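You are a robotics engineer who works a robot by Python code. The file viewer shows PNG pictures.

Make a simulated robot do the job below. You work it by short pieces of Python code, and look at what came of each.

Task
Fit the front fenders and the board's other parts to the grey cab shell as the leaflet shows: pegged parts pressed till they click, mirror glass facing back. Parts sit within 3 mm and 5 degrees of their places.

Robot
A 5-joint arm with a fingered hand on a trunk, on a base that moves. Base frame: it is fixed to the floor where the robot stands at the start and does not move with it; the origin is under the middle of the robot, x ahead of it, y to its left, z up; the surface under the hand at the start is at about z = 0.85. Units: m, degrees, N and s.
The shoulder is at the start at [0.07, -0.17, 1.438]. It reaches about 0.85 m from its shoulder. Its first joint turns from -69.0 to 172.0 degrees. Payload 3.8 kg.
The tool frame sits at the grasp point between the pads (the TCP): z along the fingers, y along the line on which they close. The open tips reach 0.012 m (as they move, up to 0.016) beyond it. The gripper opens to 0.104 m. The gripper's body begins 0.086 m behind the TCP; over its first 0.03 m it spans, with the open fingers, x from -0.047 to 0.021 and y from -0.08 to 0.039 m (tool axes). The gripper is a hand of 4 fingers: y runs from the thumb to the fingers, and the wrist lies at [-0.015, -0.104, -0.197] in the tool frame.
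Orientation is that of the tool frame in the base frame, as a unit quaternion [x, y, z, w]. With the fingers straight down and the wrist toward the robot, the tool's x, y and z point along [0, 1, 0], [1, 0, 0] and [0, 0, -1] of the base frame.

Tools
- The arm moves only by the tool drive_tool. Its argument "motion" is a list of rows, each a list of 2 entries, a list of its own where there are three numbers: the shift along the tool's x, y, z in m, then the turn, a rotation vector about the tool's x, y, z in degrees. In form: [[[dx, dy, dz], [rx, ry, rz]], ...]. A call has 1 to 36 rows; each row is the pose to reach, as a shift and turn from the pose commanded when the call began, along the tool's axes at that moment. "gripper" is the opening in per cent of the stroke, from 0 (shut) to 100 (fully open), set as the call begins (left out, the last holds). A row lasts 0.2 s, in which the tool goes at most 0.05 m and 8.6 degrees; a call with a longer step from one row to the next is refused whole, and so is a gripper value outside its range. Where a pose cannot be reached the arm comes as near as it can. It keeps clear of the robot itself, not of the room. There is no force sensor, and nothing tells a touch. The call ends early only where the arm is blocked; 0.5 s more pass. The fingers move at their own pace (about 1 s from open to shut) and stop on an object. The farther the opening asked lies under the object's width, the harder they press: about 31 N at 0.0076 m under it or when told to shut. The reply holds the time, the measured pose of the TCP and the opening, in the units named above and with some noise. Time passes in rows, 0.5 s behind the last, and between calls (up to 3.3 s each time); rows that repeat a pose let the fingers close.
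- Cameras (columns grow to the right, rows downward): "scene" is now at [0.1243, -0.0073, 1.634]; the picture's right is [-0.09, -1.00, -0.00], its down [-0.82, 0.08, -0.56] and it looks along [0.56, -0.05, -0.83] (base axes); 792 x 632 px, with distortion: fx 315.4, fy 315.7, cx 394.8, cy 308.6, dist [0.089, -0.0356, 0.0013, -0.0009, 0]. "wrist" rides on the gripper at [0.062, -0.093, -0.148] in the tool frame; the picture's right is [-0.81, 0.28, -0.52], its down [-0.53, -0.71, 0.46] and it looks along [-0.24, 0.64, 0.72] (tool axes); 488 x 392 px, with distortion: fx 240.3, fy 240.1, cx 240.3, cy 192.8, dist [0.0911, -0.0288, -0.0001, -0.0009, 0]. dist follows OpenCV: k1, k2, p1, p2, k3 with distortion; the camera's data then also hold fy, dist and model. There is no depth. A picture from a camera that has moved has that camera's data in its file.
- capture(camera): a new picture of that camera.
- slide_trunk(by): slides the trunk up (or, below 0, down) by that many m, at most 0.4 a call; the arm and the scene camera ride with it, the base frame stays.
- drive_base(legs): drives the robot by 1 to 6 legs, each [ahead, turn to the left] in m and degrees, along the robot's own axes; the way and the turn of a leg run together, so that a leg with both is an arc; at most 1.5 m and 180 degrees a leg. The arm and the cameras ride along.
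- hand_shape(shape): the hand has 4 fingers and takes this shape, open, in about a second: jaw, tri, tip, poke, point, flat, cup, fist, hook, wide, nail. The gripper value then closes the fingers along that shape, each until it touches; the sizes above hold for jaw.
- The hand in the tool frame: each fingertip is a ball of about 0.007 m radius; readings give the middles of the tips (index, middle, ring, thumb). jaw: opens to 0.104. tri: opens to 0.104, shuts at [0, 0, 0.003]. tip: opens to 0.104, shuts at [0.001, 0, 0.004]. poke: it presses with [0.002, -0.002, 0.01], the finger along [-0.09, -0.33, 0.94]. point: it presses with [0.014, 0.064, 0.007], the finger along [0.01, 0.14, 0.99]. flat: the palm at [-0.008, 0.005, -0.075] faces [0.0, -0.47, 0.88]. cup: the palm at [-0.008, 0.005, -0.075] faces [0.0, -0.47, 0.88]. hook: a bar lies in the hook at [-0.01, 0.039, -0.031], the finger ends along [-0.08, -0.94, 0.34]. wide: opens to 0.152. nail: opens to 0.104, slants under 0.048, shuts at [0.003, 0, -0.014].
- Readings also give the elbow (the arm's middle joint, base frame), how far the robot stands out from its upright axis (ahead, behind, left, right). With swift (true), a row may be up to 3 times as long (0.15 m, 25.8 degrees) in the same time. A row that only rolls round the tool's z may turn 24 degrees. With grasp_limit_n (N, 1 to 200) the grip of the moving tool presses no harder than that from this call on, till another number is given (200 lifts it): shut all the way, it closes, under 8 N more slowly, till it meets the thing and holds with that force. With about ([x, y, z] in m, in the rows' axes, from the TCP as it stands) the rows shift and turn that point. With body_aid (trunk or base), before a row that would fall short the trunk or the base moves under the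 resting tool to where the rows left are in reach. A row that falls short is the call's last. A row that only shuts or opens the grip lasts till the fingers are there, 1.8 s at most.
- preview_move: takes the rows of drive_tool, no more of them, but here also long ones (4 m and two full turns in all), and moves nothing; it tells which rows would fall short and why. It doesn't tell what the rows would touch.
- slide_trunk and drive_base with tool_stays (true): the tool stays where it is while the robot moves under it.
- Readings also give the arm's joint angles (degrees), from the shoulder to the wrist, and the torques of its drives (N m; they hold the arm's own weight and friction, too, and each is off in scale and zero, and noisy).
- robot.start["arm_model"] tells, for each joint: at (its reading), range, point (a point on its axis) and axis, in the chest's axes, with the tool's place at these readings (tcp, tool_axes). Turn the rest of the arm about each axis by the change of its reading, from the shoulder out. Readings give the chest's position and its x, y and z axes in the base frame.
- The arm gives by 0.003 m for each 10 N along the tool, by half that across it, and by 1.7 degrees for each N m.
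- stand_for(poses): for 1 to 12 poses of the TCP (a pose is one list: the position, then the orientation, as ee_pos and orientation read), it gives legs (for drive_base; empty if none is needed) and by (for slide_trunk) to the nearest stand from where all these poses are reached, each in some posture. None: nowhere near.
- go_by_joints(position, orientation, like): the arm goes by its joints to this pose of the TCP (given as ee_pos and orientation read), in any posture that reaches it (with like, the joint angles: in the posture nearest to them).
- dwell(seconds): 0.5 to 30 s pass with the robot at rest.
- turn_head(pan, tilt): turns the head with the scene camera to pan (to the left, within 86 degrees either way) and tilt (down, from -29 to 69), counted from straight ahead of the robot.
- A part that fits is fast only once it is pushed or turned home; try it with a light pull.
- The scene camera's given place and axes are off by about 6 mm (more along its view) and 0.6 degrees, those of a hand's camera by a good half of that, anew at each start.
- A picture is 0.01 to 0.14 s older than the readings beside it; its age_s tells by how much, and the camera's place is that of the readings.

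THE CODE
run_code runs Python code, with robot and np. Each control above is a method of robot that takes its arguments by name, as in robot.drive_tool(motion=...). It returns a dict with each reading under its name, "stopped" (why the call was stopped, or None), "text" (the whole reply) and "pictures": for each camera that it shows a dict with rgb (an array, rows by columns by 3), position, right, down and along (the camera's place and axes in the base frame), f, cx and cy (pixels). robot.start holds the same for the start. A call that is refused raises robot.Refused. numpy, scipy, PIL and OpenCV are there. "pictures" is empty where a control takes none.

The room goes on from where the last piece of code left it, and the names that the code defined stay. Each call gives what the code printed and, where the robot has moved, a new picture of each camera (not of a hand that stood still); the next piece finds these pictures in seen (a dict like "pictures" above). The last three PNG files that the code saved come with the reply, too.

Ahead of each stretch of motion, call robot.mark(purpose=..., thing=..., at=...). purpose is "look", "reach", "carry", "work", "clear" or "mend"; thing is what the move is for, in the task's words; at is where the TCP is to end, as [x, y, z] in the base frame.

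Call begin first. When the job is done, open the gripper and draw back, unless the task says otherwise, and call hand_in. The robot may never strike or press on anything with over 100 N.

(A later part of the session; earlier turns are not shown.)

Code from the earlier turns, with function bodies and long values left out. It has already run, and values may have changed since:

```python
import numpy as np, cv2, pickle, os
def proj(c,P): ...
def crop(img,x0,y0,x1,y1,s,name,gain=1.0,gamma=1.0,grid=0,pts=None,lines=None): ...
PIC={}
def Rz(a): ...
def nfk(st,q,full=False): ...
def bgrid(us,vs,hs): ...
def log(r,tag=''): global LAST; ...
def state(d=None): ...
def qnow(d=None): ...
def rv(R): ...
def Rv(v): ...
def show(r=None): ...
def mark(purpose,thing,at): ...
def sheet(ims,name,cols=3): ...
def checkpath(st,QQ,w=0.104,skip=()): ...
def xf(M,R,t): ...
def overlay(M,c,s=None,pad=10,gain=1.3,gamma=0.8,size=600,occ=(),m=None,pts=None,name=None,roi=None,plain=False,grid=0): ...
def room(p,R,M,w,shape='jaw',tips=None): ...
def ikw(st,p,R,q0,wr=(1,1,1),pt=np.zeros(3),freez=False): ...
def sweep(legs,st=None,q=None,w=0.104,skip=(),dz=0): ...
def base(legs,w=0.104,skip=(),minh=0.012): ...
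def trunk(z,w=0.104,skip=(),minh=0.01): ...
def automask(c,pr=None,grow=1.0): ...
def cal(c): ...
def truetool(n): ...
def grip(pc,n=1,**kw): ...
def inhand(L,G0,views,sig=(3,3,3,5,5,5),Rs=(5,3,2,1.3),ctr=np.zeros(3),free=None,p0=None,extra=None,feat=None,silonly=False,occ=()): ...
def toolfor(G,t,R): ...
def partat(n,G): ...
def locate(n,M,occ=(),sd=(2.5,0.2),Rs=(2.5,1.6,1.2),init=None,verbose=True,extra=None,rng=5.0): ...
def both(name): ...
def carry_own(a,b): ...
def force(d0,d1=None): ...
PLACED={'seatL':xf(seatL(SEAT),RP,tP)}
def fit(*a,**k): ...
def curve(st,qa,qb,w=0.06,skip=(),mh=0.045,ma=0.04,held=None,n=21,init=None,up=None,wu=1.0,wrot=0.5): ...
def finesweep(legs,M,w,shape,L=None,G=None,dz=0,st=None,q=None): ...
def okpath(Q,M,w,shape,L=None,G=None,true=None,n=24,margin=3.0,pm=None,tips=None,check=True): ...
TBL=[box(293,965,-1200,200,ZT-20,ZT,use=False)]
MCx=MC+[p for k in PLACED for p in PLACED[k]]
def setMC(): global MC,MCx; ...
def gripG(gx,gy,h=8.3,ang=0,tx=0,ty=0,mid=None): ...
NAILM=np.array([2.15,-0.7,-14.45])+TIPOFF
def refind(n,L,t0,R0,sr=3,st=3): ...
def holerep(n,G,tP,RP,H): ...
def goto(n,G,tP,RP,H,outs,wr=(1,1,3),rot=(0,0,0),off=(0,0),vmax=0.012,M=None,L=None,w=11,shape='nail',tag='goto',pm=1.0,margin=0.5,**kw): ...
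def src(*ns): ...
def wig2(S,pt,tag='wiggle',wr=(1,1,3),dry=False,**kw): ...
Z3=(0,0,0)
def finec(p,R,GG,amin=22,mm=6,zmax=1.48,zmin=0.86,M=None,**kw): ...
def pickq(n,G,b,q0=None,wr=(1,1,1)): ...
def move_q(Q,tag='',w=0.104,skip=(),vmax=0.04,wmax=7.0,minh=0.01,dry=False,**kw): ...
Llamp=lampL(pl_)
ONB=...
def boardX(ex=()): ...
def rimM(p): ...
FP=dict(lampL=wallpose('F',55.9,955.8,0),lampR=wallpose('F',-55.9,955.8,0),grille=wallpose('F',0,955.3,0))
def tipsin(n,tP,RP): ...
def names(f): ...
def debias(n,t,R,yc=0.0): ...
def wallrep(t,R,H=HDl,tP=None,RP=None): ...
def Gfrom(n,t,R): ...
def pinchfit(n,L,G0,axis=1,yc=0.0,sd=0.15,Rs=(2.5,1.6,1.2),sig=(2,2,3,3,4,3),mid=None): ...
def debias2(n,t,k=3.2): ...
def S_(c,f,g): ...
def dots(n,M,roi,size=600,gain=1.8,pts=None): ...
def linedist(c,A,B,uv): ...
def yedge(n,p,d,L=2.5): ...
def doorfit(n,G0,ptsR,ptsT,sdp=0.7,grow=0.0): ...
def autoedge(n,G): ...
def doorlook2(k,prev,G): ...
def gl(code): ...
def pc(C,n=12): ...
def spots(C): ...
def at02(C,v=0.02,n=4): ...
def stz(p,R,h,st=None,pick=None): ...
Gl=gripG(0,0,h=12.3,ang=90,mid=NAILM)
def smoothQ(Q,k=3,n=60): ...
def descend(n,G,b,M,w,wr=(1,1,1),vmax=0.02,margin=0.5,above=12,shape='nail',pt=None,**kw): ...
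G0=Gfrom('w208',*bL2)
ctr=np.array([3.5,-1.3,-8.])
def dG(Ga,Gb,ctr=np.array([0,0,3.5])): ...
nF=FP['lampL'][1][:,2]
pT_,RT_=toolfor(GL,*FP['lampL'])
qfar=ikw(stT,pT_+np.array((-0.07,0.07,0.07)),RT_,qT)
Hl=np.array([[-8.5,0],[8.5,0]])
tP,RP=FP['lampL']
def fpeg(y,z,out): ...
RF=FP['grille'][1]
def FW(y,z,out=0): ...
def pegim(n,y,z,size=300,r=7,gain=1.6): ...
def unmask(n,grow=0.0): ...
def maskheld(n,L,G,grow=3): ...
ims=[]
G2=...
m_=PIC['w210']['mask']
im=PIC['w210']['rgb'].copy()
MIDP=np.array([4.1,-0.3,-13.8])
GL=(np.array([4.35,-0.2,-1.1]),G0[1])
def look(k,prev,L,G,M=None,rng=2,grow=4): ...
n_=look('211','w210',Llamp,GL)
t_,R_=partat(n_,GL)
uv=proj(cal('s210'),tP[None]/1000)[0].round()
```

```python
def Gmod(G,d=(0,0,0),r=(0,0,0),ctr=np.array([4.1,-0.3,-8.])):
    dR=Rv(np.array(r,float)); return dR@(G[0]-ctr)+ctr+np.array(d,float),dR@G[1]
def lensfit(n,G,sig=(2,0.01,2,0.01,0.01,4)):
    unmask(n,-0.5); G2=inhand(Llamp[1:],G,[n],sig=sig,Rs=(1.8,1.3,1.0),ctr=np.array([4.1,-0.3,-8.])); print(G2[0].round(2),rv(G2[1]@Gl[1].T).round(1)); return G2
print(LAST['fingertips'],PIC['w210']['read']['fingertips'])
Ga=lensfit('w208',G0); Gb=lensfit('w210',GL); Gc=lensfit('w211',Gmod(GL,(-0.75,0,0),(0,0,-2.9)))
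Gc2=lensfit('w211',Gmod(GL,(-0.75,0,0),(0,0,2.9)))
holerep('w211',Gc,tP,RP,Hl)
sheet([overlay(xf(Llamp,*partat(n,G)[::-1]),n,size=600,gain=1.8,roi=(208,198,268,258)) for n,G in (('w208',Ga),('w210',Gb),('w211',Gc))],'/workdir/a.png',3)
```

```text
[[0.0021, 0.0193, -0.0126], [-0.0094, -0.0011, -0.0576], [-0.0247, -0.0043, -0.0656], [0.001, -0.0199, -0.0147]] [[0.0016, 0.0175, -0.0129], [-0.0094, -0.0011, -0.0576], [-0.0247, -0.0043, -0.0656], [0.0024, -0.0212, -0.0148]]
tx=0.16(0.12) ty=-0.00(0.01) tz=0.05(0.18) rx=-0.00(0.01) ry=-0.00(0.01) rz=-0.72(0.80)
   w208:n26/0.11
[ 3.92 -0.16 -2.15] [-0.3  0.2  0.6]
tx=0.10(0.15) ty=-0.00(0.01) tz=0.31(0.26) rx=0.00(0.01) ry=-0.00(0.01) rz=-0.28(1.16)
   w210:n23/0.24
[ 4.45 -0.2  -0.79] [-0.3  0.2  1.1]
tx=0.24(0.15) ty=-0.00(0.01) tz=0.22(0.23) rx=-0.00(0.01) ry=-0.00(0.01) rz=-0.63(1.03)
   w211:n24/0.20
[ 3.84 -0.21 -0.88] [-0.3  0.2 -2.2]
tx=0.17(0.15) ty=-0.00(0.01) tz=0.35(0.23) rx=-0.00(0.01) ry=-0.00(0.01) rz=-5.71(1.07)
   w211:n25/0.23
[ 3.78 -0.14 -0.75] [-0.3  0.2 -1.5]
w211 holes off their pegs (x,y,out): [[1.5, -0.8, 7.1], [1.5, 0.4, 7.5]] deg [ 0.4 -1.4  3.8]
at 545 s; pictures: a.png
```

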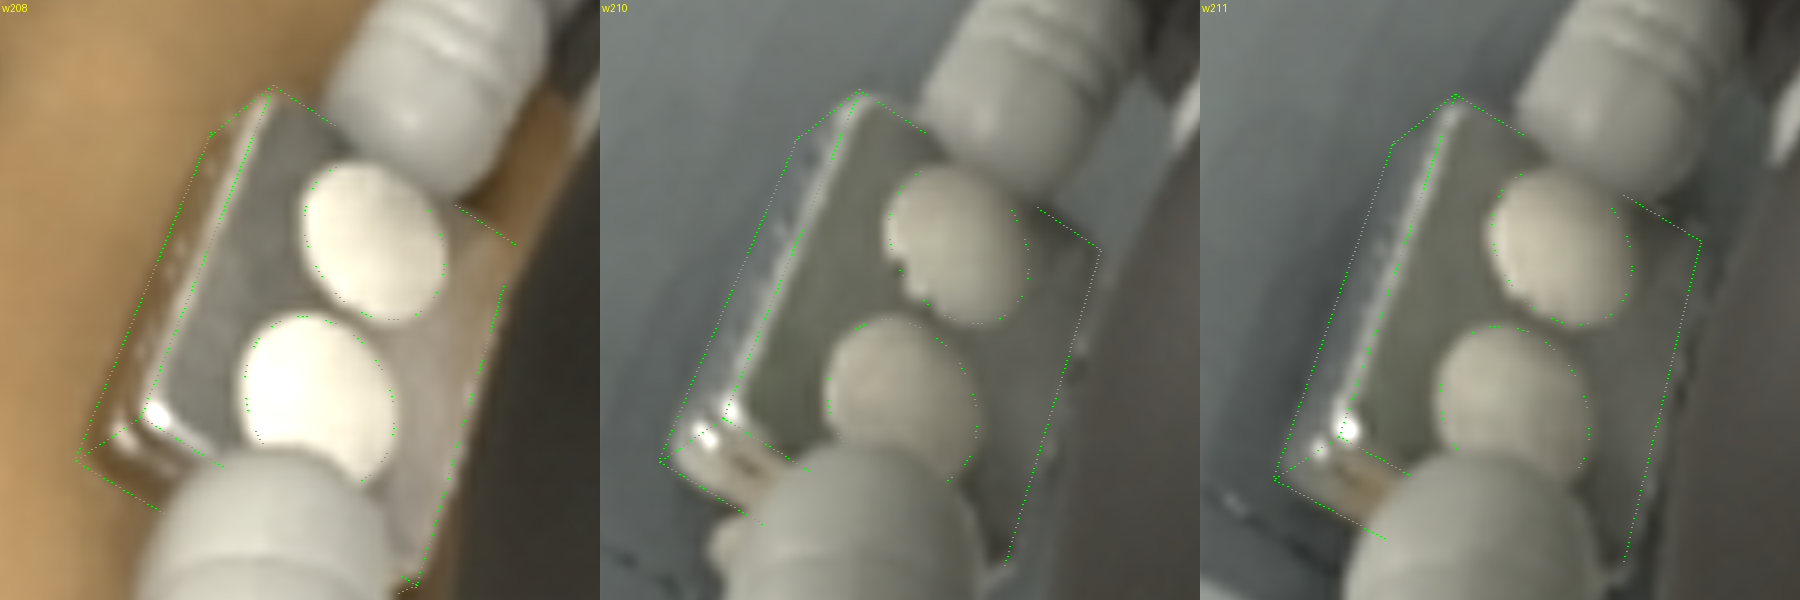

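```python
GL=((Gc[0]+Gc2[0])/2,Gc[1]); d_free=LAST
def fv(dx,dy,do): return RF@np.array([dx,dy,do],float)
mark('work','headlamp',pT_)
cor=fv(-1.4,0.2,0); rz=fv(0,0,-3.4)
r=wig2([(cor,rz),(cor+fv(0,0,-2.5),rz),(cor+fv(0,0,-5),rz)],GL[0]/1000,tag='insert',wr=(1,1,3)); assert not r['stopped']
print(force(d_free),LAST['fingertips'])
n_=look('212','w211',Llamp,GL); Gc=lensfit(n_,GL); holerep(n_,Gc,tP,RP,Hl)
sheet([overlay(xf(Llamp,*partat(n_,Gc)[::-1]),n_,size=600,gain=1.8,roi=(208,198,268,258)),crop(PIC['w211'],208,198,268,258,10,None,1.8,0.8)],'/workdir/a.png',2)
```

```text
planned turn [ 3.4  -0.06 -0.18] shift [5.  1.3 0.2]
insert went [4.2 0.8 0. ] [ 3.27 -0.05 -0.21] w 0.023 None
[ 2.4 -1.2  0.5] [[0.0021, 0.0193, -0.0126], [-0.0094, -0.0011, -0.0576], [-0.0247, -0.0043, -0.0656], [0.0011, -0.0195, -0.015]]
w212 n 1809 mad 0.32 true-cam [-0.9  3.9 -5.8] [ 0.    0.12 -0.45] true-ee [-2.1  3.5 -4.6] true-fk [-0.9  3.9 -5.8]
tx=-0.22(0.15) ty=0.00(0.01) tz=-0.19(0.25) rx=0.00(0.01) ry=-0.00(0.01) rz=-0.20(1.05)
   w212:n24/0.24
[ 3.59 -0.17 -1.01] [-0.3  0.2 -2.4]
w212 holes off their pegs (x,y,out): [[0.2, -1.2, 2.9], [0.2, -1.0, 3.4]] deg [ 0.4 -1.6  0.6]
at 546 s; pictures: scene, wrist, a.png
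```

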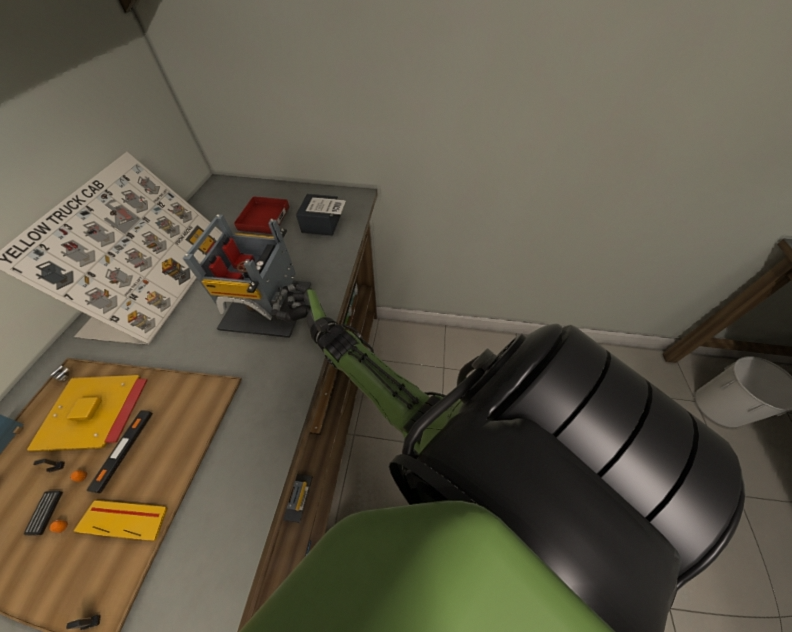

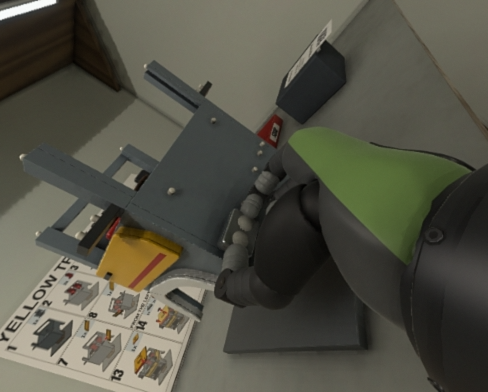

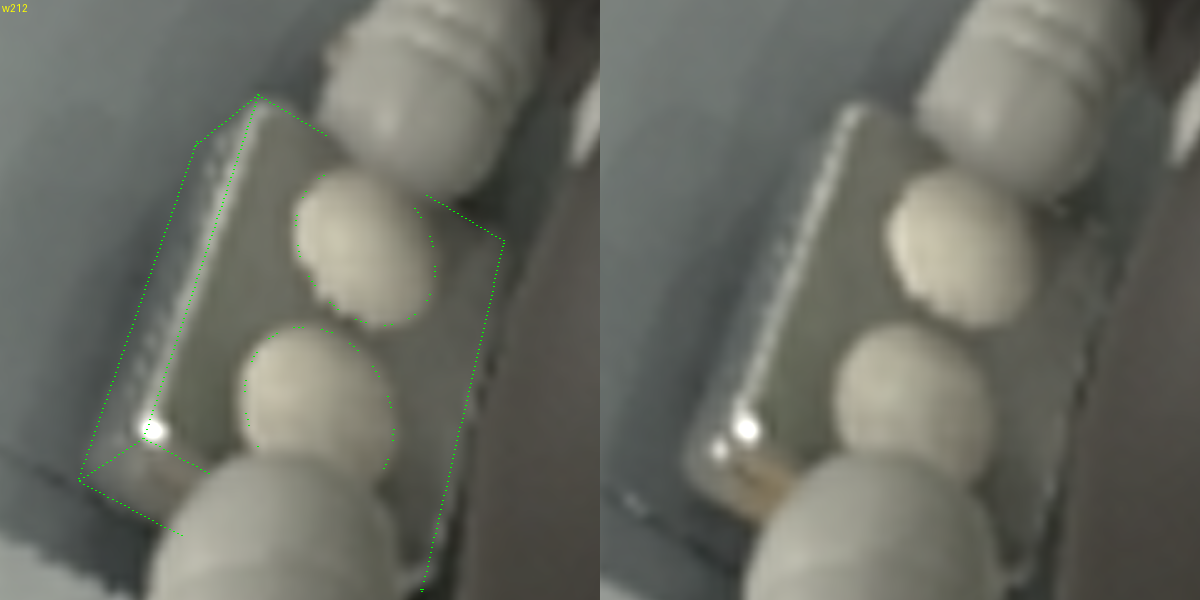

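```python
r=wig2([(fv(0,0.5,-2),Z3),(fv(0,0.5,-4.5),Z3)],GL[0]/1000,tag='press',wr=(1,1,3)); assert not r['stopped']
print(force(d_free),LAST['fingertips'])
n_=look('213','w212',Llamp,Gc); Gc=lensfit(n_,Gc); holerep(n_,Gc,tP,RP,Hl)
sheet([overlay(xf(Llamp,*partat(n_,Gc)[::-1]),n_,size=600,gain=1.8,roi=(208,198,268,258)),crop(PIC['w212'],208,198,268,258,10,None,1.8,0.8)],'/workdir/a.png',2)
```

```text
planned turn [-0.   -0.   -0.01] shift [ 4.5 -0.   0.5]
press went [ 5.9  1.2 -0.1] [ 0.01 -0.   -0.  ] w 0.0231 None
[ 4.8 -3.3  0.7] [[0.0021, 0.0193, -0.0126], [-0.0094, -0.0011, -0.0576], [-0.0247, -0.0043, -0.0656], [0.0011, -0.0195, -0.015]]
w213 n 1816 mad 0.32 true-cam [-2.8  3.3 -5.2] [-0.02  0.09 -0.47] true-ee [-0.9  3.3 -4.7] true-fk [-2.8  3.3 -5.2]
tx=-0.06(0.15) ty=0.00(0.01) tz=-0.62(0.24) rx=0.00(0.01) ry=-0.00(0.01) rz=0.33(1.04)
   w213:n24/0.21
[ 3.52 -0.17 -1.63] [-0.3  0.2 -2. ]
w213 holes off their pegs (x,y,out): [[-0.5, -0.7, -0.5], [-0.5, -0.7, 0.0]] deg [ 0.5 -1.6  0.2]
at 547 s; pictures: scene, wrist, a.png
```

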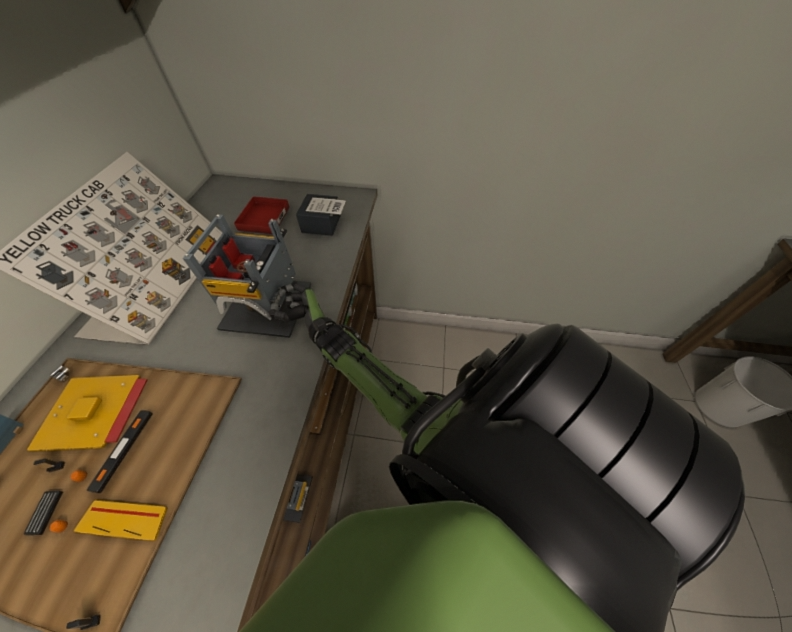

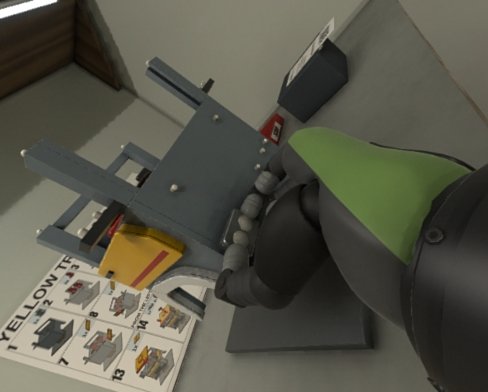

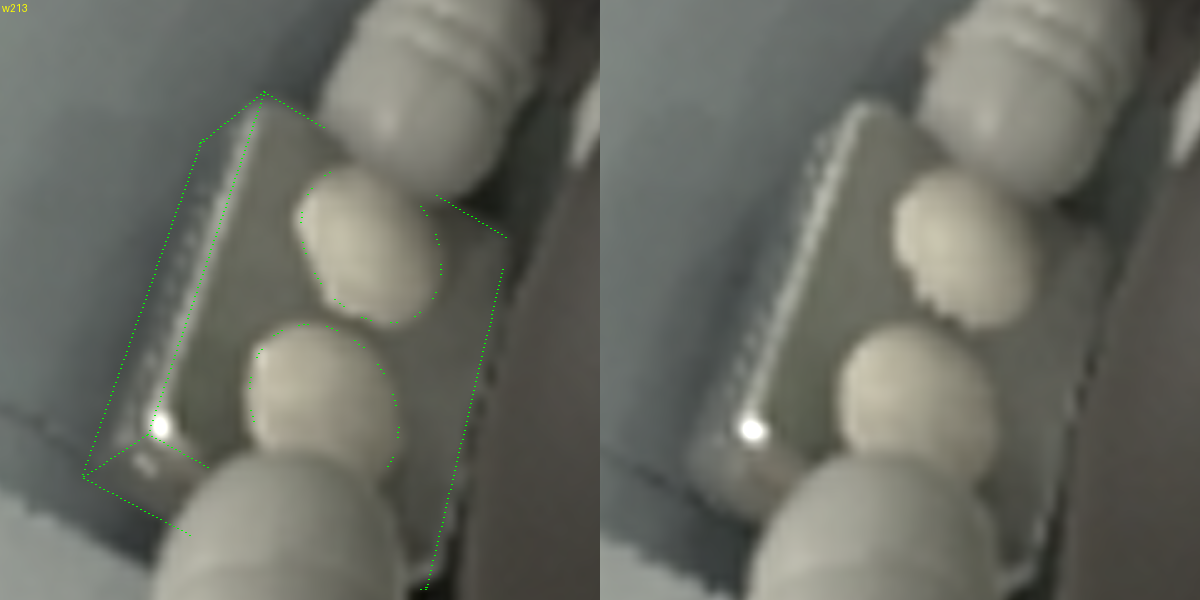

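```python
ptl=GL[0]/1000
r=wig2([(fv(0,0,-2.5),Z3),(fv(0,0,-4.5),Z3)],ptl,tag='press home'); f=force(d_free); print(f)
assert not r['stopped']
r=wig2([(fv(0,0,3),Z3),(fv(0,0,6),Z3)],ptl,tag='ease'); print(force(d_free))
r=grip(0,1,grasp_limit_n=1.5)
r=wig2([(fv(0,0,2),Z3),(fv(0,0,4.5),Z3)],ptl,tag='light pull'); print(force(d_free),LAST['fingertips'])
n_=look('214','w213',Llamp,Gc); Gs=Gfrom(n_,tP+fv(-0.5,-0.7,-0.25),RP); Gc=lensfit(n_,Gs); holerep(n_,Gc,tP,RP,Hl)
sheet([overlay(xf(Llamp,*partat(n_,Gc)[::-1]),n_,size=600,gain=1.8,roi=(200,198,268,266)),crop(PIC['w213'],200,198,268,266,600/68,None,1.8,0.8)],'/workdir/a.png',2)
```

```text
planned turn [-0.   -0.   -0.01] shift [ 4.5 -0.   0. ]
press home went [-0.5 -0.5 -1.3] [-0.01  0.14 -0.04] w 0.0233 None
[11.4 -4.   0. ]
planned turn [0.   0.   0.01] shift [-6.   0.1 -0. ]
ease went [-0.   0.8  1. ] [ 0.01 -0.14  0.11] w 0.023 None
[ 1.7 -1.9  0.6]
grip None 0.0228 [[0.0021, 0.0187, -0.013], [-0.0094, -0.0011, -0.0576], [-0.0247, -0.0043, -0.0656], [0.0026, -0.02, -0.0152]]
planned turn [0.   0.   0.01] shift [-4.5  0.  -0. ]
light pull went [-3.4 -0.9  1.9] [-0.07 -0.08 -0.01] w 0.0229 None
[ 0.1 -1.3  1.3] [[0.0031, 0.0178, -0.0125], [-0.0092, -0.0033, -0.0519], [-0.0251, -0.0058, -0.0588], [0.0021, -0.0207, -0.014]]
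w214 n 1810 mad 0.30 true-cam [-2.4  3.2 -6.3] [ 0.04  0.18 -0.43] true-ee [-1.6  3.8 -4.9] true-fk [-2.4  3.2 -6.3]
tx=-0.25(0.15) ty=-0.00(0.01) tz=0.42(0.26) rx=0.00(0.01) ry=-0.00(0.01) rz=-0.60(1.02)
   w214:n26/0.26
[ 2.5  -1.21  2.21] [ 1.3 -0.3 -2.4]
w214 holes off their pegs (x,y,out): [[-0.5, -1.1, -0.7], [-0.5, -0.9, -0.7]] deg [-0.  -0.   0.6]
at 550 s; pictures: scene, wrist, a.png
```

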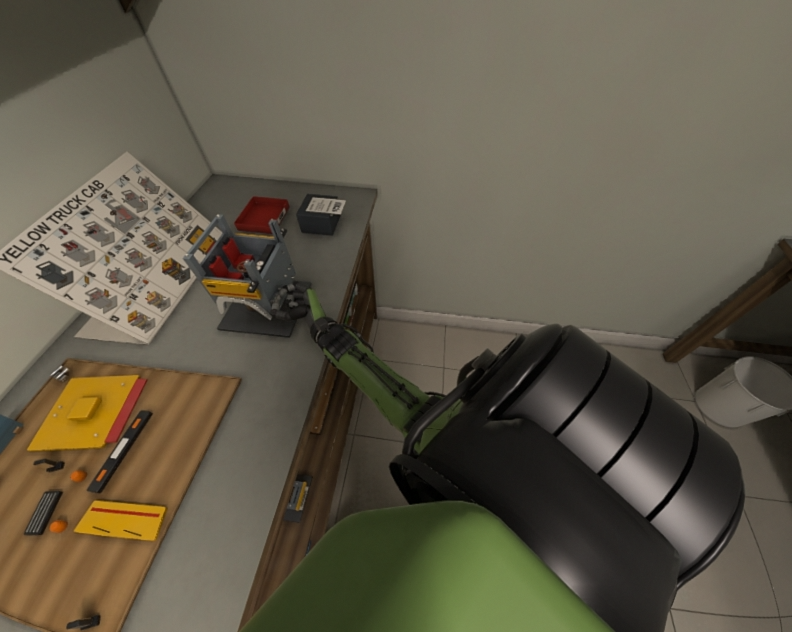

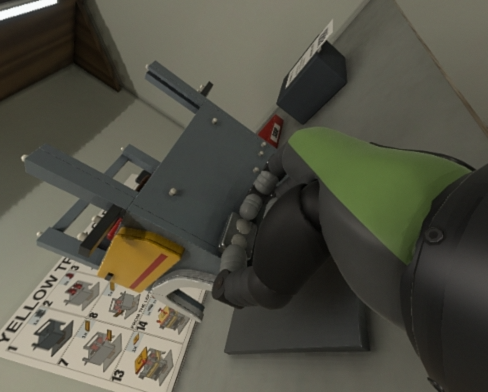

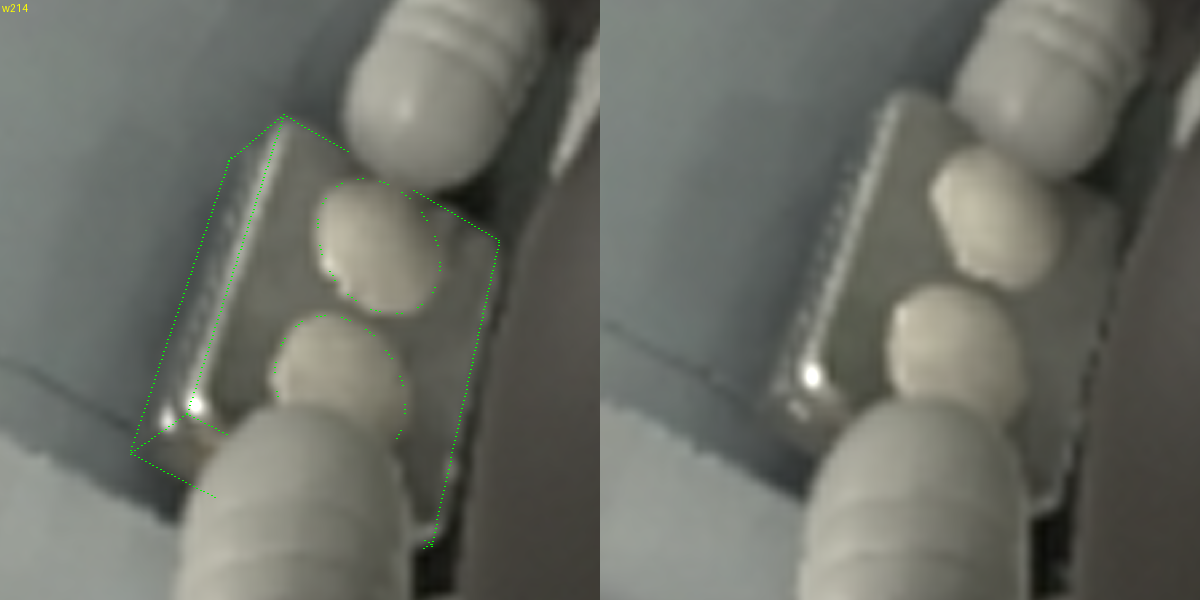

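```python
PLACED['lampL']=xf(Llamp,RP,tP); ONB.pop('lampB'); setMC()
st=state(); GH=bgrid([st[0]],[st[1]],np.arange(-60,100,1.0))
for ty in (12,15,18):
    Ga_=gripG(0,0,h=12.3,ang=-90,ty=ty,mid=NAILM); pG,RG=toolfor(Ga_,*ONB['lampA'][1]); print('ty',ty,room(pG*1000,RG,boardX(('lampA',)),38,'nail'))
    C=finec(pG,RG,GH,hc=-0.06); pc(C)
    p2,R2_=toolfor(Ga_,FP['lampR'][0],FP['lampR'][1]@Rz(180)); print(room(p2*1000,R2_,MCx+TBL,24,'nail')); C=finec(p2,R2_,bgrid([st[0]],[st[1]],np.arange(-40,-30,0.5)),hc=-0.06,amin=10); pc(C,6)
```

```text
ty 12 {'index': 5.4, 'middle': 14.3, 'ring': 14.2, 'thumb': 3.7, 'palm': 33.9, 'wrist': 70.8, 'cam': 107.9}
  u 0.02 v 0.02 h  56 z 1.153 q [  42.   57.   38. -100.  113.] sens [-5.6 -1.5  0.2] arm 0.035
  u 0.02 v 0.02 h  57 z 1.193 q [ 41.  56.  31. -93. 116.] sens [-7.  -1.4  1. ] arm 0.064
  u 0.02 v 0.02 h  58 z 1.210 q [ 41.  56.  27. -90. 116.] sens [-8.9 -1.3  1.7] arm 0.064
{'index': 4.8, 'middle': 13.5, 'ring': 13.1, 'thumb': 1.6, 'palm': 37.5, 'wrist': 28.3, 'cam': 86.3}
  u 0.02 v 0.02 h -34 z 1.179 q [ 20.  24.  74.   4. 120.] sens [ 0.4 -0.7  0.1] arm 0.032
  u 0.02 v 0.02 h -34 z 1.254 q [ 22.  21.  57.  20. 117.] sens [ 0.3 -0.7 -0.1] arm 0.032
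  u 0.02 v 0.02 h -33 z 1.144 q [ 20.  27.  81.  -2. 123.] sens [ 0.4 -0.7  0.2] arm 0.032
  u 0.02 v 0.02 h -33 z 1.284 q [ 24.  20.  48.  27. 116.] sens [ 0.4 -0.8 -0.2] arm 0.032
  u 0.02 v 0.02 h -32 z 1.121 q [ 20.  29.  84.  -6. 125.] sens [ 0.4 -0.7  0.3] arm 0.032
  u 0.02 v 0.02 h -32 z 1.301 q [ 26.  20.  41.  32. 115.] sens [ 0.4 -0.9 -0.4] arm 0.032
ty 15 {'index': 5.4, 'middle': 13.5, 'ring': 12.5, 'thumb': 3.7, 'palm': 36.6, 'wrist': 73.1, 'cam': 109.6}
  u 0.02 v 0.02 h  55 z 1.183 q [ 39.  54.  39. -96. 118.] sens [-4.9 -1.5  0.5] arm 0.047
  u 0.02 v 0.02 h  56 z 1.211 q [ 38.  54.  34. -91. 119.] sens [-5.7 -1.4  1. ] arm 0.061
  u 0.02 v 0.02 h  57 z 1.227 q [ 38.  54.  29. -88. 120.] sens [-7.  -1.4  1.6] arm 0.061
  u 0.02 v 0.02 h  58 z 1.238 q [ 39.  54.  26. -85. 121.] sens [-8.8 -1.4  2.2] arm 0.061
{'index': 4.8, 'middle': 13.2, 'ring': 11.4, 'thumb': 1.5, 'palm': 32.8, 'wrist': 20.8, 'cam': 79.3}
  u 0.02 v 0.02 h -34 z 1.163 q [ 21.  23.  74.   5. 121.] sens [ 0.4 -0.6  0.1] arm 0.024
  u 0.02 v 0.02 h -34 z 1.242 q [ 23.  19.  56.  22. 117.] sens [ 0.3 -0.7 -0.1] arm 0.024
  u 0.02 v 0.02 h -34 z 1.128 q [ 22.  25.  81.  -1. 123.] sens [ 0.4 -0.6  0.2] arm 0.024
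  u 0.02 v 0.02 h -34 z 1.272 q [ 25.  19.  47.  29. 116.] sens [ 0.4 -0.8 -0.2] arm 0.024
  u 0.02 v 0.02 h -34 z 1.105 q [ 22.  27.  84.  -5. 125.] sens [ 0.4 -0.6  0.3] arm 0.024
  u 0.02 v 0.02 h -34 z 1.289 q [ 27.  18.  40.  34. 116.] sens [ 0.4 -0.9 -0.4] arm 0.024
ty 18 {'index': 5.4, 'middle': 12.8, 'ring': 10.7, 'thumb': 3.7, 'palm': 39.2, 'wrist': 75.4, 'cam': 111.5}
  u 0.02 v 0.02 h  54 z 1.185 q [ 36.  54.  44. -97. 121.] sens [-4.1 -1.5  0.5] arm 0.039
  u 0.02 v 0.02 h  55 z 1.216 q [ 35.  53.  38. -91. 123.] sens [-4.6 -1.4  0.9] arm 0.057
  u 0.02 v 0.02 h  56 z 1.235 q [ 35.  52.  34. -87. 124.] sens [-5.3 -1.4  1.3] arm 0.057
  u 0.02 v 0.02 h  57 z 1.247 q [ 35.  53.  30. -84. 124.] sens [-6.2 -1.4  1.8] arm 0.057
  u 0.02 v 0.02 h  58 z 1.257 q [ 36.  53.  26. -81. 125.] sens [-7.8 -1.4  2.4] arm 0.057
  u 0.02 v 0.02 h  59 z 1.265 q [ 36.  53.  23. -79. 125.] sens [-10.5  -1.3   3.3] arm 0.057
{'index': 4.8, 'middle': 12.8, 'ring': 9.7, 'thumb': 1.5, 'palm': 28.2, 'wrist': 13.3, 'cam': 72.3}
  u 0.02 v 0.02 h -36 z 1.145 q [ 23.  22.  75.   6. 121.] sens [ 0.3 -0.6  0.1] arm 0.016
  u 0.02 v 0.02 h -36 z 1.232 q [ 25.  18.  55.  24. 118.] sens [ 0.3 -0.6 -0.1] arm 0.016
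  u 0.02 v 0.02 h -35 z 1.111 q [ 23.  24.  80.  -0. 123.] sens [ 0.3 -0.6  0.2] arm 0.016
  u 0.02 v 0.02 h -35 z 1.261 q [ 27.  17.  46.  31. 117.] sens [ 0.3 -0.7 -0.2] arm 0.016
  u 0.02 v 0.02 h -34 z 1.088 q [ 24.  25.  84.  -4. 125.] sens [ 0.4 -0.6  0.3] arm 0.016
  u 0.02 v 0.02 h -34 z 1.277 q [ 29.  17.  39.  36. 117.] sens [ 0.4 -0.9 -0.4] arm 0.016
at 550 s; pictures: none, as the robot has not moved
```

```python
GA=gripG(0,0,h=12.3,ang=-90,ty=12,mid=NAILM); pG,RG=toolfor(GA,*ONB['lampA'][1])
st=state(); p0,R0=nfk(st,qnow()); q1=ikw(st,p0+nF*0.025,R0,qnow())
Q=smoothQ([q1,qfar],4); okpath(Q,MCx+TBL,38,'nail',true=truetool('w214'),margin=2)
legs=[[0,(57-st[2])/1.0]]; print(sweep(legs,q=qfar,w=0.04,skip=('cab',)),finesweep(legs,MCx+boardX(),38,'nail',q=qfar))
stP=st.copy(); stP[2]=57; C=stz(pG,RG,57.); pc(C); qG=C[0,4:9]
Q2=curve(stP,qfar,qG,w=0.04,mh=0.04); P=np.array([nfk(stP,q)[0] for q in Q2]); print((P[::5]*1000).round(0)); print(checkpath(stP,np.array(Q2),0.04))
mark('clear','headlamp',nfk(st,qfar)[0])
r=move_q(Q,'clear',w=0.04,skip=('cab',),gripper=36.5,grasp_limit_n=200); assert not r['stopped']
mark('reach','headlamp',pG)
r=base([[0,(57-state()[2])/0.99]],w=0.04,skip=('cab',))
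C=stz(pG,RG,state()[2]); pc(C)
```

```text
room {'index': (5.4, 0.0), 'middle': (10.6, 0.0), 'ring': (21.3, 0.0), 'thumb': (4.1, 0.0)} qm 31.3
fine sweep {'hand': 24.0}
{'hand': 0.037, 'arm': 0.037, 'umax': 0.024, 'end': array([ 0.0238,  0.0195, 57.    ,  1.3556])} 24.0
  u 0.02 v 0.02 h  57 z 1.193 q [ 41.  56.  31. -93. 116.] sens [-7.  -1.4  1. ] arm 0.064
[[ 506.  373. 1015.]
 [ 581.  347.  994.]
 [ 657.  305.  984.]
 [ 727.  251.  981.]
 [ 784.  187.  983.]
 [ 825.  115.  991.]
 [ 848.   36. 1002.]
 [ 851.  -47. 1011.]]
{'hand': 0.038, 'at': 0.65, 'arm': 0.072, 'self': 0.059, 'qm': 21.5}
[5] rows {'hand': 0.057, 'at': 0.08, 'arm': 0.07, 'self': 0.028, 'qm': 31.3} every row is in reach
t 551.4 stop None | st [  0.024    0.0194 -36.8141   1.3556] q [ -8.4  13.3 101.1  -3.  101.9] 
  tcp [ 0.3485 -0.4731  1.0201] y [ 0.0353 -0.9993  0.0124] z [ 0.9992  0.0351 -0.0194] w 0.0378 nail
{'hand': 0.037, 'arm': 0.037, 'umax': 0.024, 'end': array([ 0.024 ,  0.0194, 57.9476,  1.3556])}
base None [ 0.0233  0.0199 56.3428  1.3542]
  u 0.02 v 0.02 h  56 z 1.169 q [ 42.  56.  36. -98. 114.] sens [-6.1 -1.4  0.5] arm 0.048
at 556 s; pictures: scene, wrist
```

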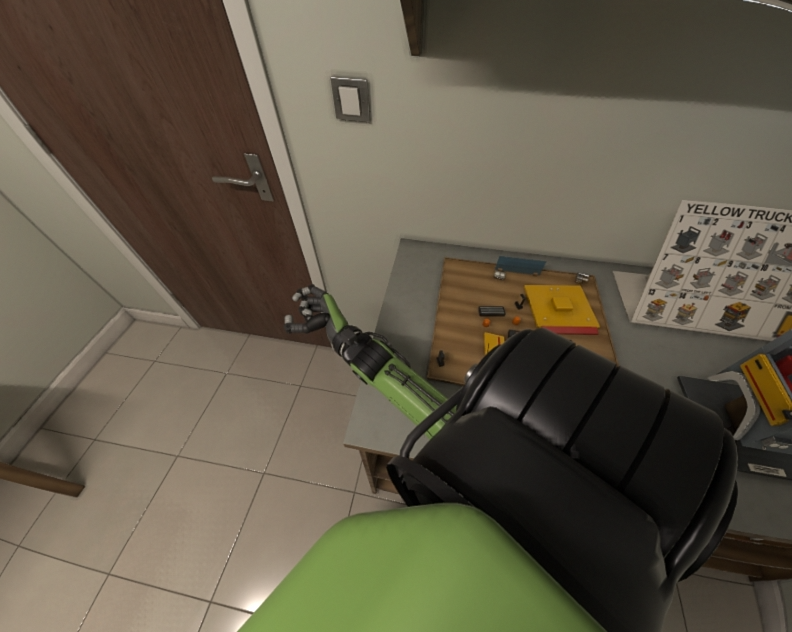

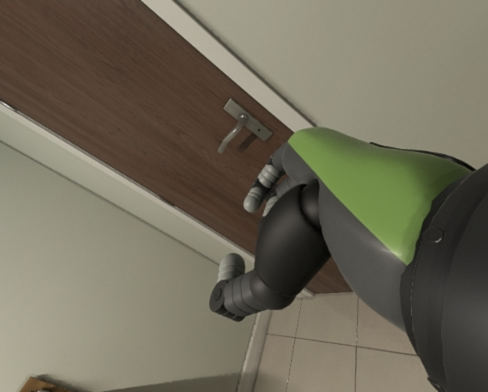

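```python
stP=C[0,:4].copy(); stP[3]+=0.006; qG=C[0,4:9]; qpre=ikw(stP,pG+[0,0,0.055],RG,qG); print(qpre,rv(RG.T@nfk(stP,qpre)[1]))
st=state(); Q=curve(st,qnow(),qpre,w=0.04,mh=0.04); okpath(Q,boardX(),38,'nail')
assert finesweep([],boardX(),38,'nail',q=qpre,dz=stP[3]-st[3])>8
print(sweep([],q=qpre,w=0.04,dz=stP[3]-st[3],skip=('parts',)))
r=move_q(Q,'to lamp A',w=0.04); assert not r['stopped']
r=trunk(stP[3],w=0.04,skip=('parts',))
w_,s_=both('215'); show()
locate('w215',boardX()); unmask('w215')
overlay(boardX(),'w215',size=1000,gain=1.4,roi=(0,0,488,392),name='/workdir/a.png')
```

```text
[  43.173    58.9986   41.7498 -104.634   111.3089] [-0.1334 -0.0995  0.0535]
room {} qm 10.4
fine sweep {'hand': 19.9}
{'hand': 0.04, 'arm': 0.068, 'umax': 0.023, 'end': array([ 0.0233,  0.0199, 56.3428,  1.175 ])}
[21] rows {'hand': 0.051, 'at': 0.67, 'arm': 0.07, 'self': 0.048, 'qm': 10.4} every row is in reach
t 560.3 stop None | st [ 0.0236  0.0196 56.2704  1.3542] q [  43.3   59.2   41.6 -104.4  111.1] 
  tcp [ 0.8389 -0.1167  1.0869] y [-0.1754 -0.9845 -0.0002] z [ 0.2062 -0.0365 -0.9778] w 0.0378 nail
trunk None [ 0.023   0.018  56.2704  1.1761]
t 562.9 stop None | st [ 0.023   0.018  56.2704  1.1761] q [  43.3   59.2   41.7 -104.6  111.1] 
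  tcp [ 0.8373 -0.117   0.9072] y [-0.1796 -0.9837  0.0009] z [ 0.1998 -0.0374 -0.9791] w 0.0378 nail
w215 n 826 mad 0.19 true-cam [-1.8  2.7 -2.7] [0.21 0.31 0.08] true-ee [-2.4  2.  -1.6] true-fk [-1.8  2.7 -2.7]
at 563 s; pictures: scene, wrist, a.png
```

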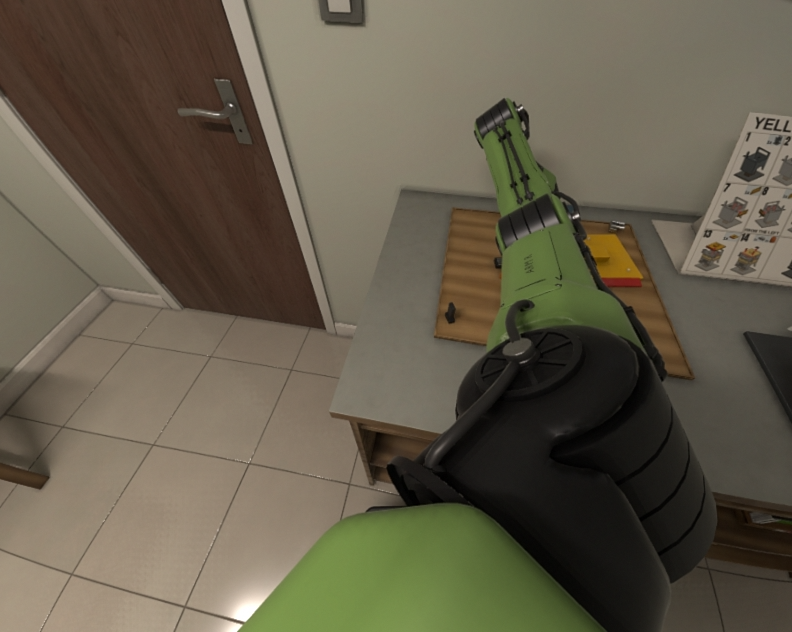

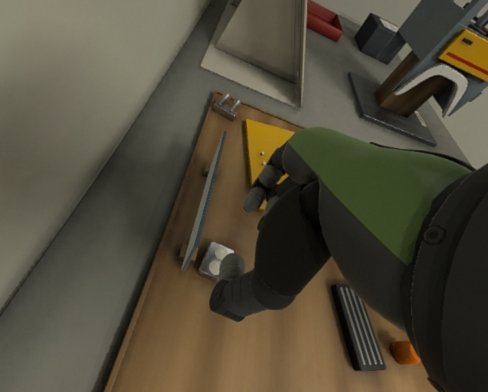

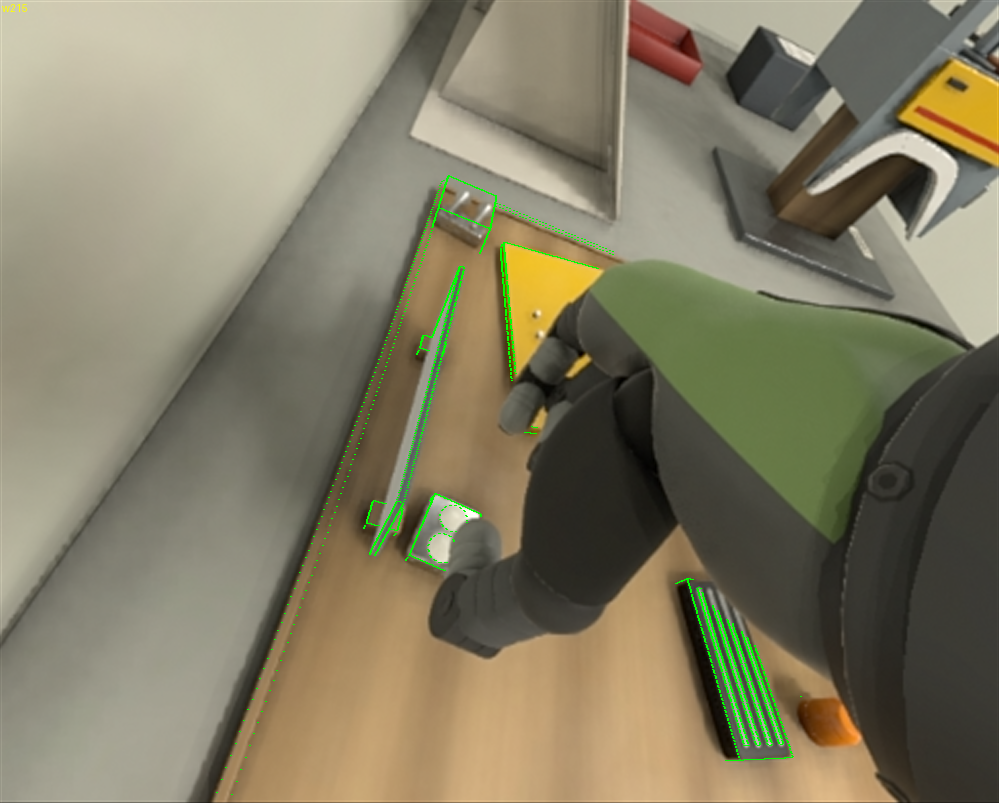

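```python
unmask('w215',0.0); bL=refind('w215',Llamp,*ONB['lampA'][1]); o=pickq('w215',GA,bL)
a_=overlay(xf(Llamp,bL[1],bL[0]),'w215',size=600,gain=1.6,pad=20)
assert np.linalg.norm(bL[0]-ONB['lampA'][1][0])<2.5
descend('w215',GA,bL,boardX(('lampA',)),38,above=20)
d_free=LAST
w_,s_=both('216'); locate('w216',boardX(),init=carry_own('w215','w216'),rng=2); unmask('w216',-0.5)
bL=refind('w216',Llamp,*bL)
sheet([a_,overlay(xf(Llamp,bL[1],bL[0]),'w216',size=600,gain=1.6,pad=20)],'/workdir/a.png',2)
```

```text
u=837.69(0.11) v=-113.01(0.09) yaw=78.52(0.68)
   w215:n100/0.33
tips in part frame [[-29.4, 0.1, 65.9], [1.0, 18.9, 97.2], [25.2, 3.0, 66.8]]
z 1.1404 [  42.9   58.    39.2 -101.7  113.5] left [ 0.62  0.41 -0.25] room (369.4, 396.9)
left [ 0.92  0.61 -0.37]
room {'index': (5.0, 1.0), 'middle': (13.6, 1.0), 'ring': (13.4, 1.0), 'thumb': (4.1, 1.0)} qm 10.4
[5] rows {'hand': 0.055, 'at': 0.41, 'arm': 0.055, 'self': 0.266, 'qm': 10.4} every row is in reach
t 564.5 stop None | st [ 0.0233  0.018  56.2704  1.1761] q [ 41.8  56.   34.8 -96.4 115.9] 
  tcp [ 0.8398 -0.1129  0.8517] y [-0.1939 -0.981  -0.0114] z [ 0.2234 -0.0328 -0.9742] w 0.0378 nail
w216 n 547 mad 0.33 true-cam [-1.7  1.5 -3.8] [-0.13 -0.   -0.02] true-ee [-3.  -0.2 -3.4] true-fk [-1.7  1.5 -3.8]
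u=838.06(0.09) v=-113.28(0.10) yaw=77.67(0.56)
   w216:n130/0.54
tips in part frame [[-27.1, -0.6, 8.4], [3.0, 19.0, 39.5], [27.4, 2.3, 9.7]]
at 565 s; pictures: scene, wrist, a.png
```

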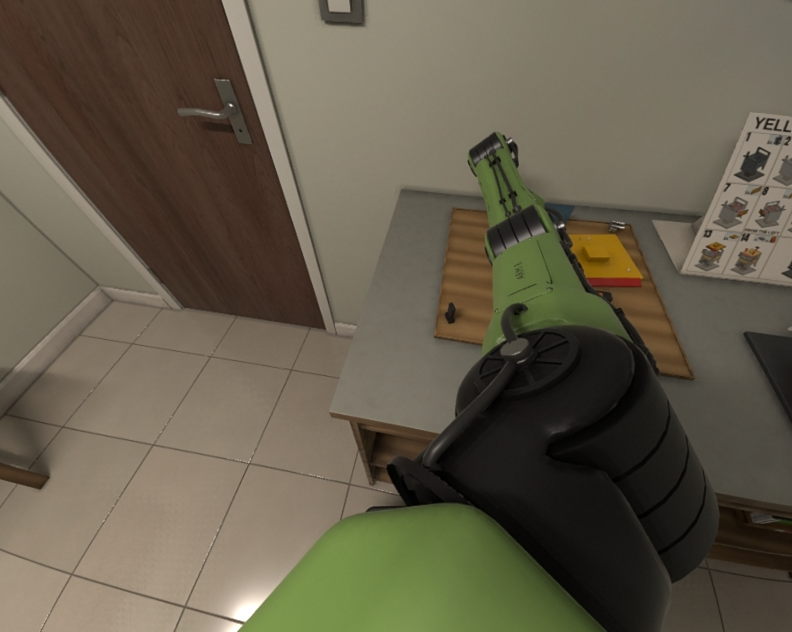

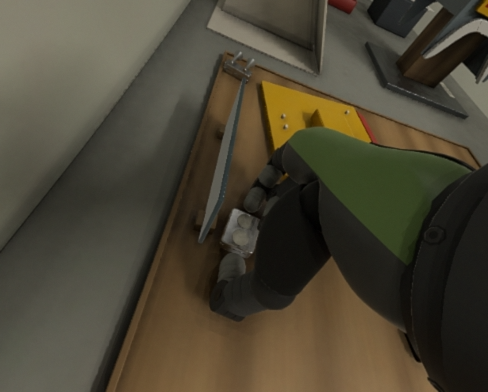

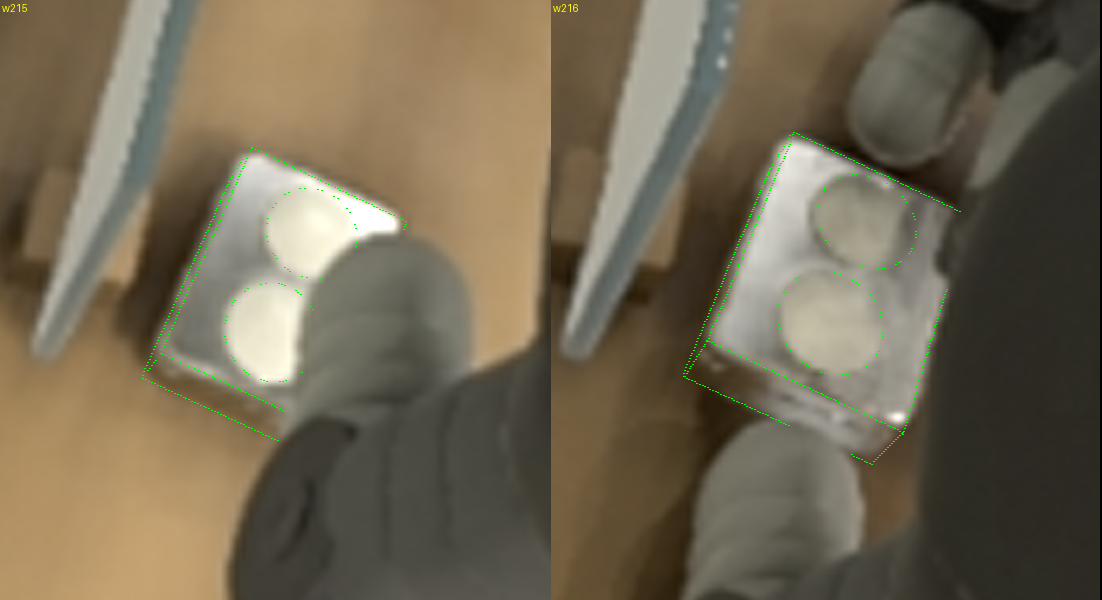

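```python
r=wig2([(np.array([0.5,0,3.0]),Z3)],NAILM/1000,tag='up 3'); d_free=LAST
r=grip(0,1,grasp_limit_n=5); r=grip(0,1,grasp_limit_n=15); print(force(d_free))
n_=look('217','w216',Llamp,GA,M=boardX(('lampA',)))
bL2=refind(n_,Llamp,*bL); G0=Gfrom(n_,*bL2); print(G0[0].round(1),rv(G0[1]@GA[1].T).round(1),GA[0].round(1))
overlay(xf(Llamp,bL2[1],bL2[0]),n_,size=600,gain=1.8,roi=(208,198,268,258),name='/workdir/a.png')
```

```text
planned turn [ 0.04 -0.04  0.01] shift [ 0.5 -0.   3. ]
up 3 went [ 0.2 -1.   2.7] [-0.03  0.02 -0.04] w 0.0378 None
grip None 0.0233 [[0.0023, 0.019, -0.0128], [-0.0093, -0.0043, -0.0504], [-0.0251, -0.0065, -0.0589], [0.0031, -0.0214, -0.0147]]
grip None 0.0222 [[0.003, 0.0183, -0.0133], [-0.0092, -0.0034, -0.0562], [-0.0251, -0.0059, -0.0631], [0.0033, -0.0205, -0.0145]]
[ 1.1 -1.  -2.4]
w217 n 437 mad 0.25 true-cam [-2.   0.6 -4.7] [-0.09  0.09  0.01] true-ee [-2.9 -1.5 -5.2] true-fk [-2.   0.6 -4.7]
u=837.95(0.09) v=-117.85(0.22) yaw=79.20(0.68)
   w217:n88/0.65
tips in part frame [[-16.2, -0.1, 12.1], [5.2, 21.3, 51.4], [22.6, -0.3, 13.7]]
[ 1.8  2.3 -0.9] [-0.4 -1.  -0.4] [ 1.3 -0.6 -1.9]
at 567 s; pictures: scene, wrist, a.png
```

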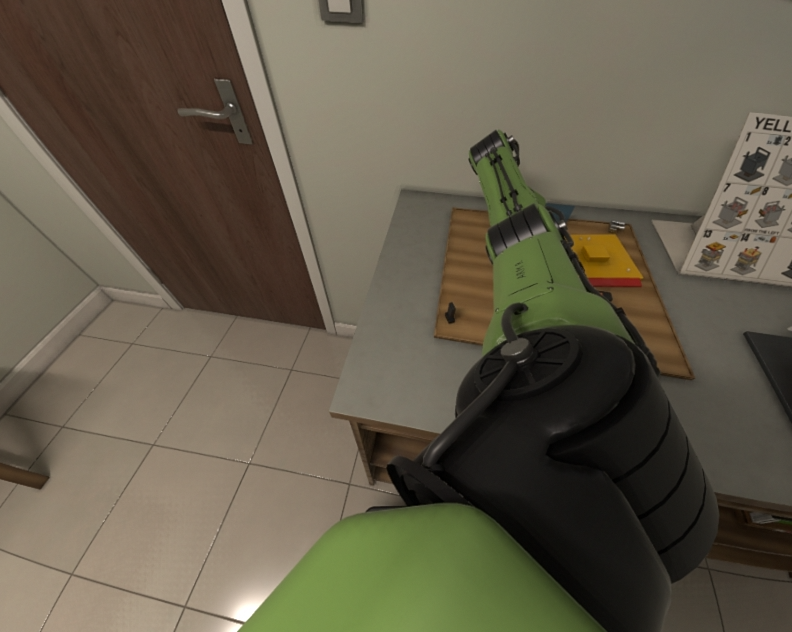

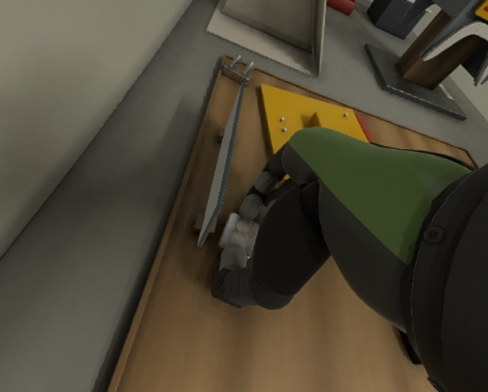

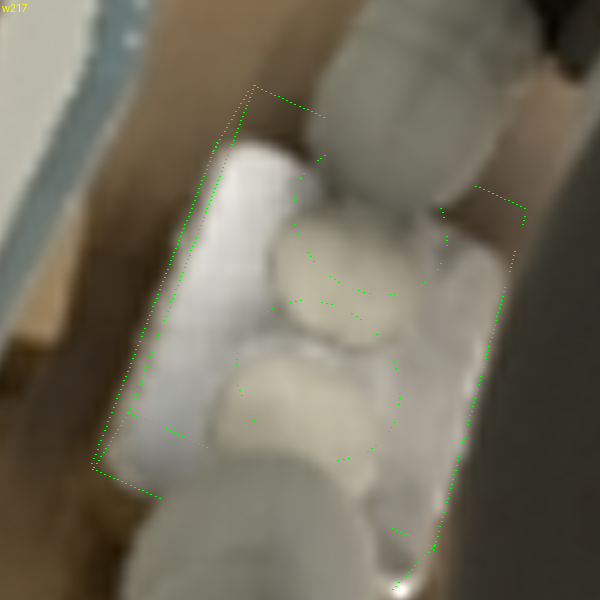

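```python
def planefit(n,L,b,Rs=(2.5,1.6,1.2)):
    t0,R0=b; p=fit(lambda p:xf(L,Rz(p['yaw'])@R0,t0+[p['u'],p['v'],0]),dict(u=0.,v=0.,yaw=0.),dict(u=2,v=2,yaw=3),[n],Rs=Rs)
    b=(t0+[p['u'],p['v'],0],Rz(p['yaw'])@R0); print(b[0].round(1),tipsin(n,*b)[1]); return b
bL2=planefit(n_,Llamp,bL); G0=Gfrom(n_,*bL2); print(G0[0].round(1),rv(G0[1]@GA[1].T).round(1))
Gx=inhand(Llamp,G0,[n_],sig=(2,0.3,2,5,6,3),Rs=(2.5,1.6,1.2),ctr=ctr); print(Gx[0].round(1),rv(Gx[1]@GA[1].T).round(1))
sheet([overlay(xf(Llamp,bL2[1],bL2[0]),n_,size=600,gain=1.8,roi=(208,202,268,262)),overlay(xf(Llamp,*partat(n_,Gx)[::-1]),n_,size=600,gain=1.8,roi=(208,202,268,262)),crop(PIC['w216'],208,202,268,262,10,None,1.8,0.8)],'/workdir/a.png',3)
```

```text
u=0.67(0.09) v=0.52(0.15) yaw=-0.00(0.60)
   w217:n104/0.74
[ 838.7 -112.8  852.5] [[-21.3, -0.9, 12.1], [17.4, -0.1, 13.7]]
[ 1.5 -2.8 -0.9] [-0.8 -1.   1.1]
tx=0.01(0.20) ty=0.15(0.27) tz=0.26(0.42) rx=-1.85(1.47) ry=-5.42(0.91) rz=-0.27(0.66)
   w217:n146/0.40
[ 0.9 -2.5 -0.8] [-2.7 -6.3  0.8]
at 567 s; pictures: a.png
```

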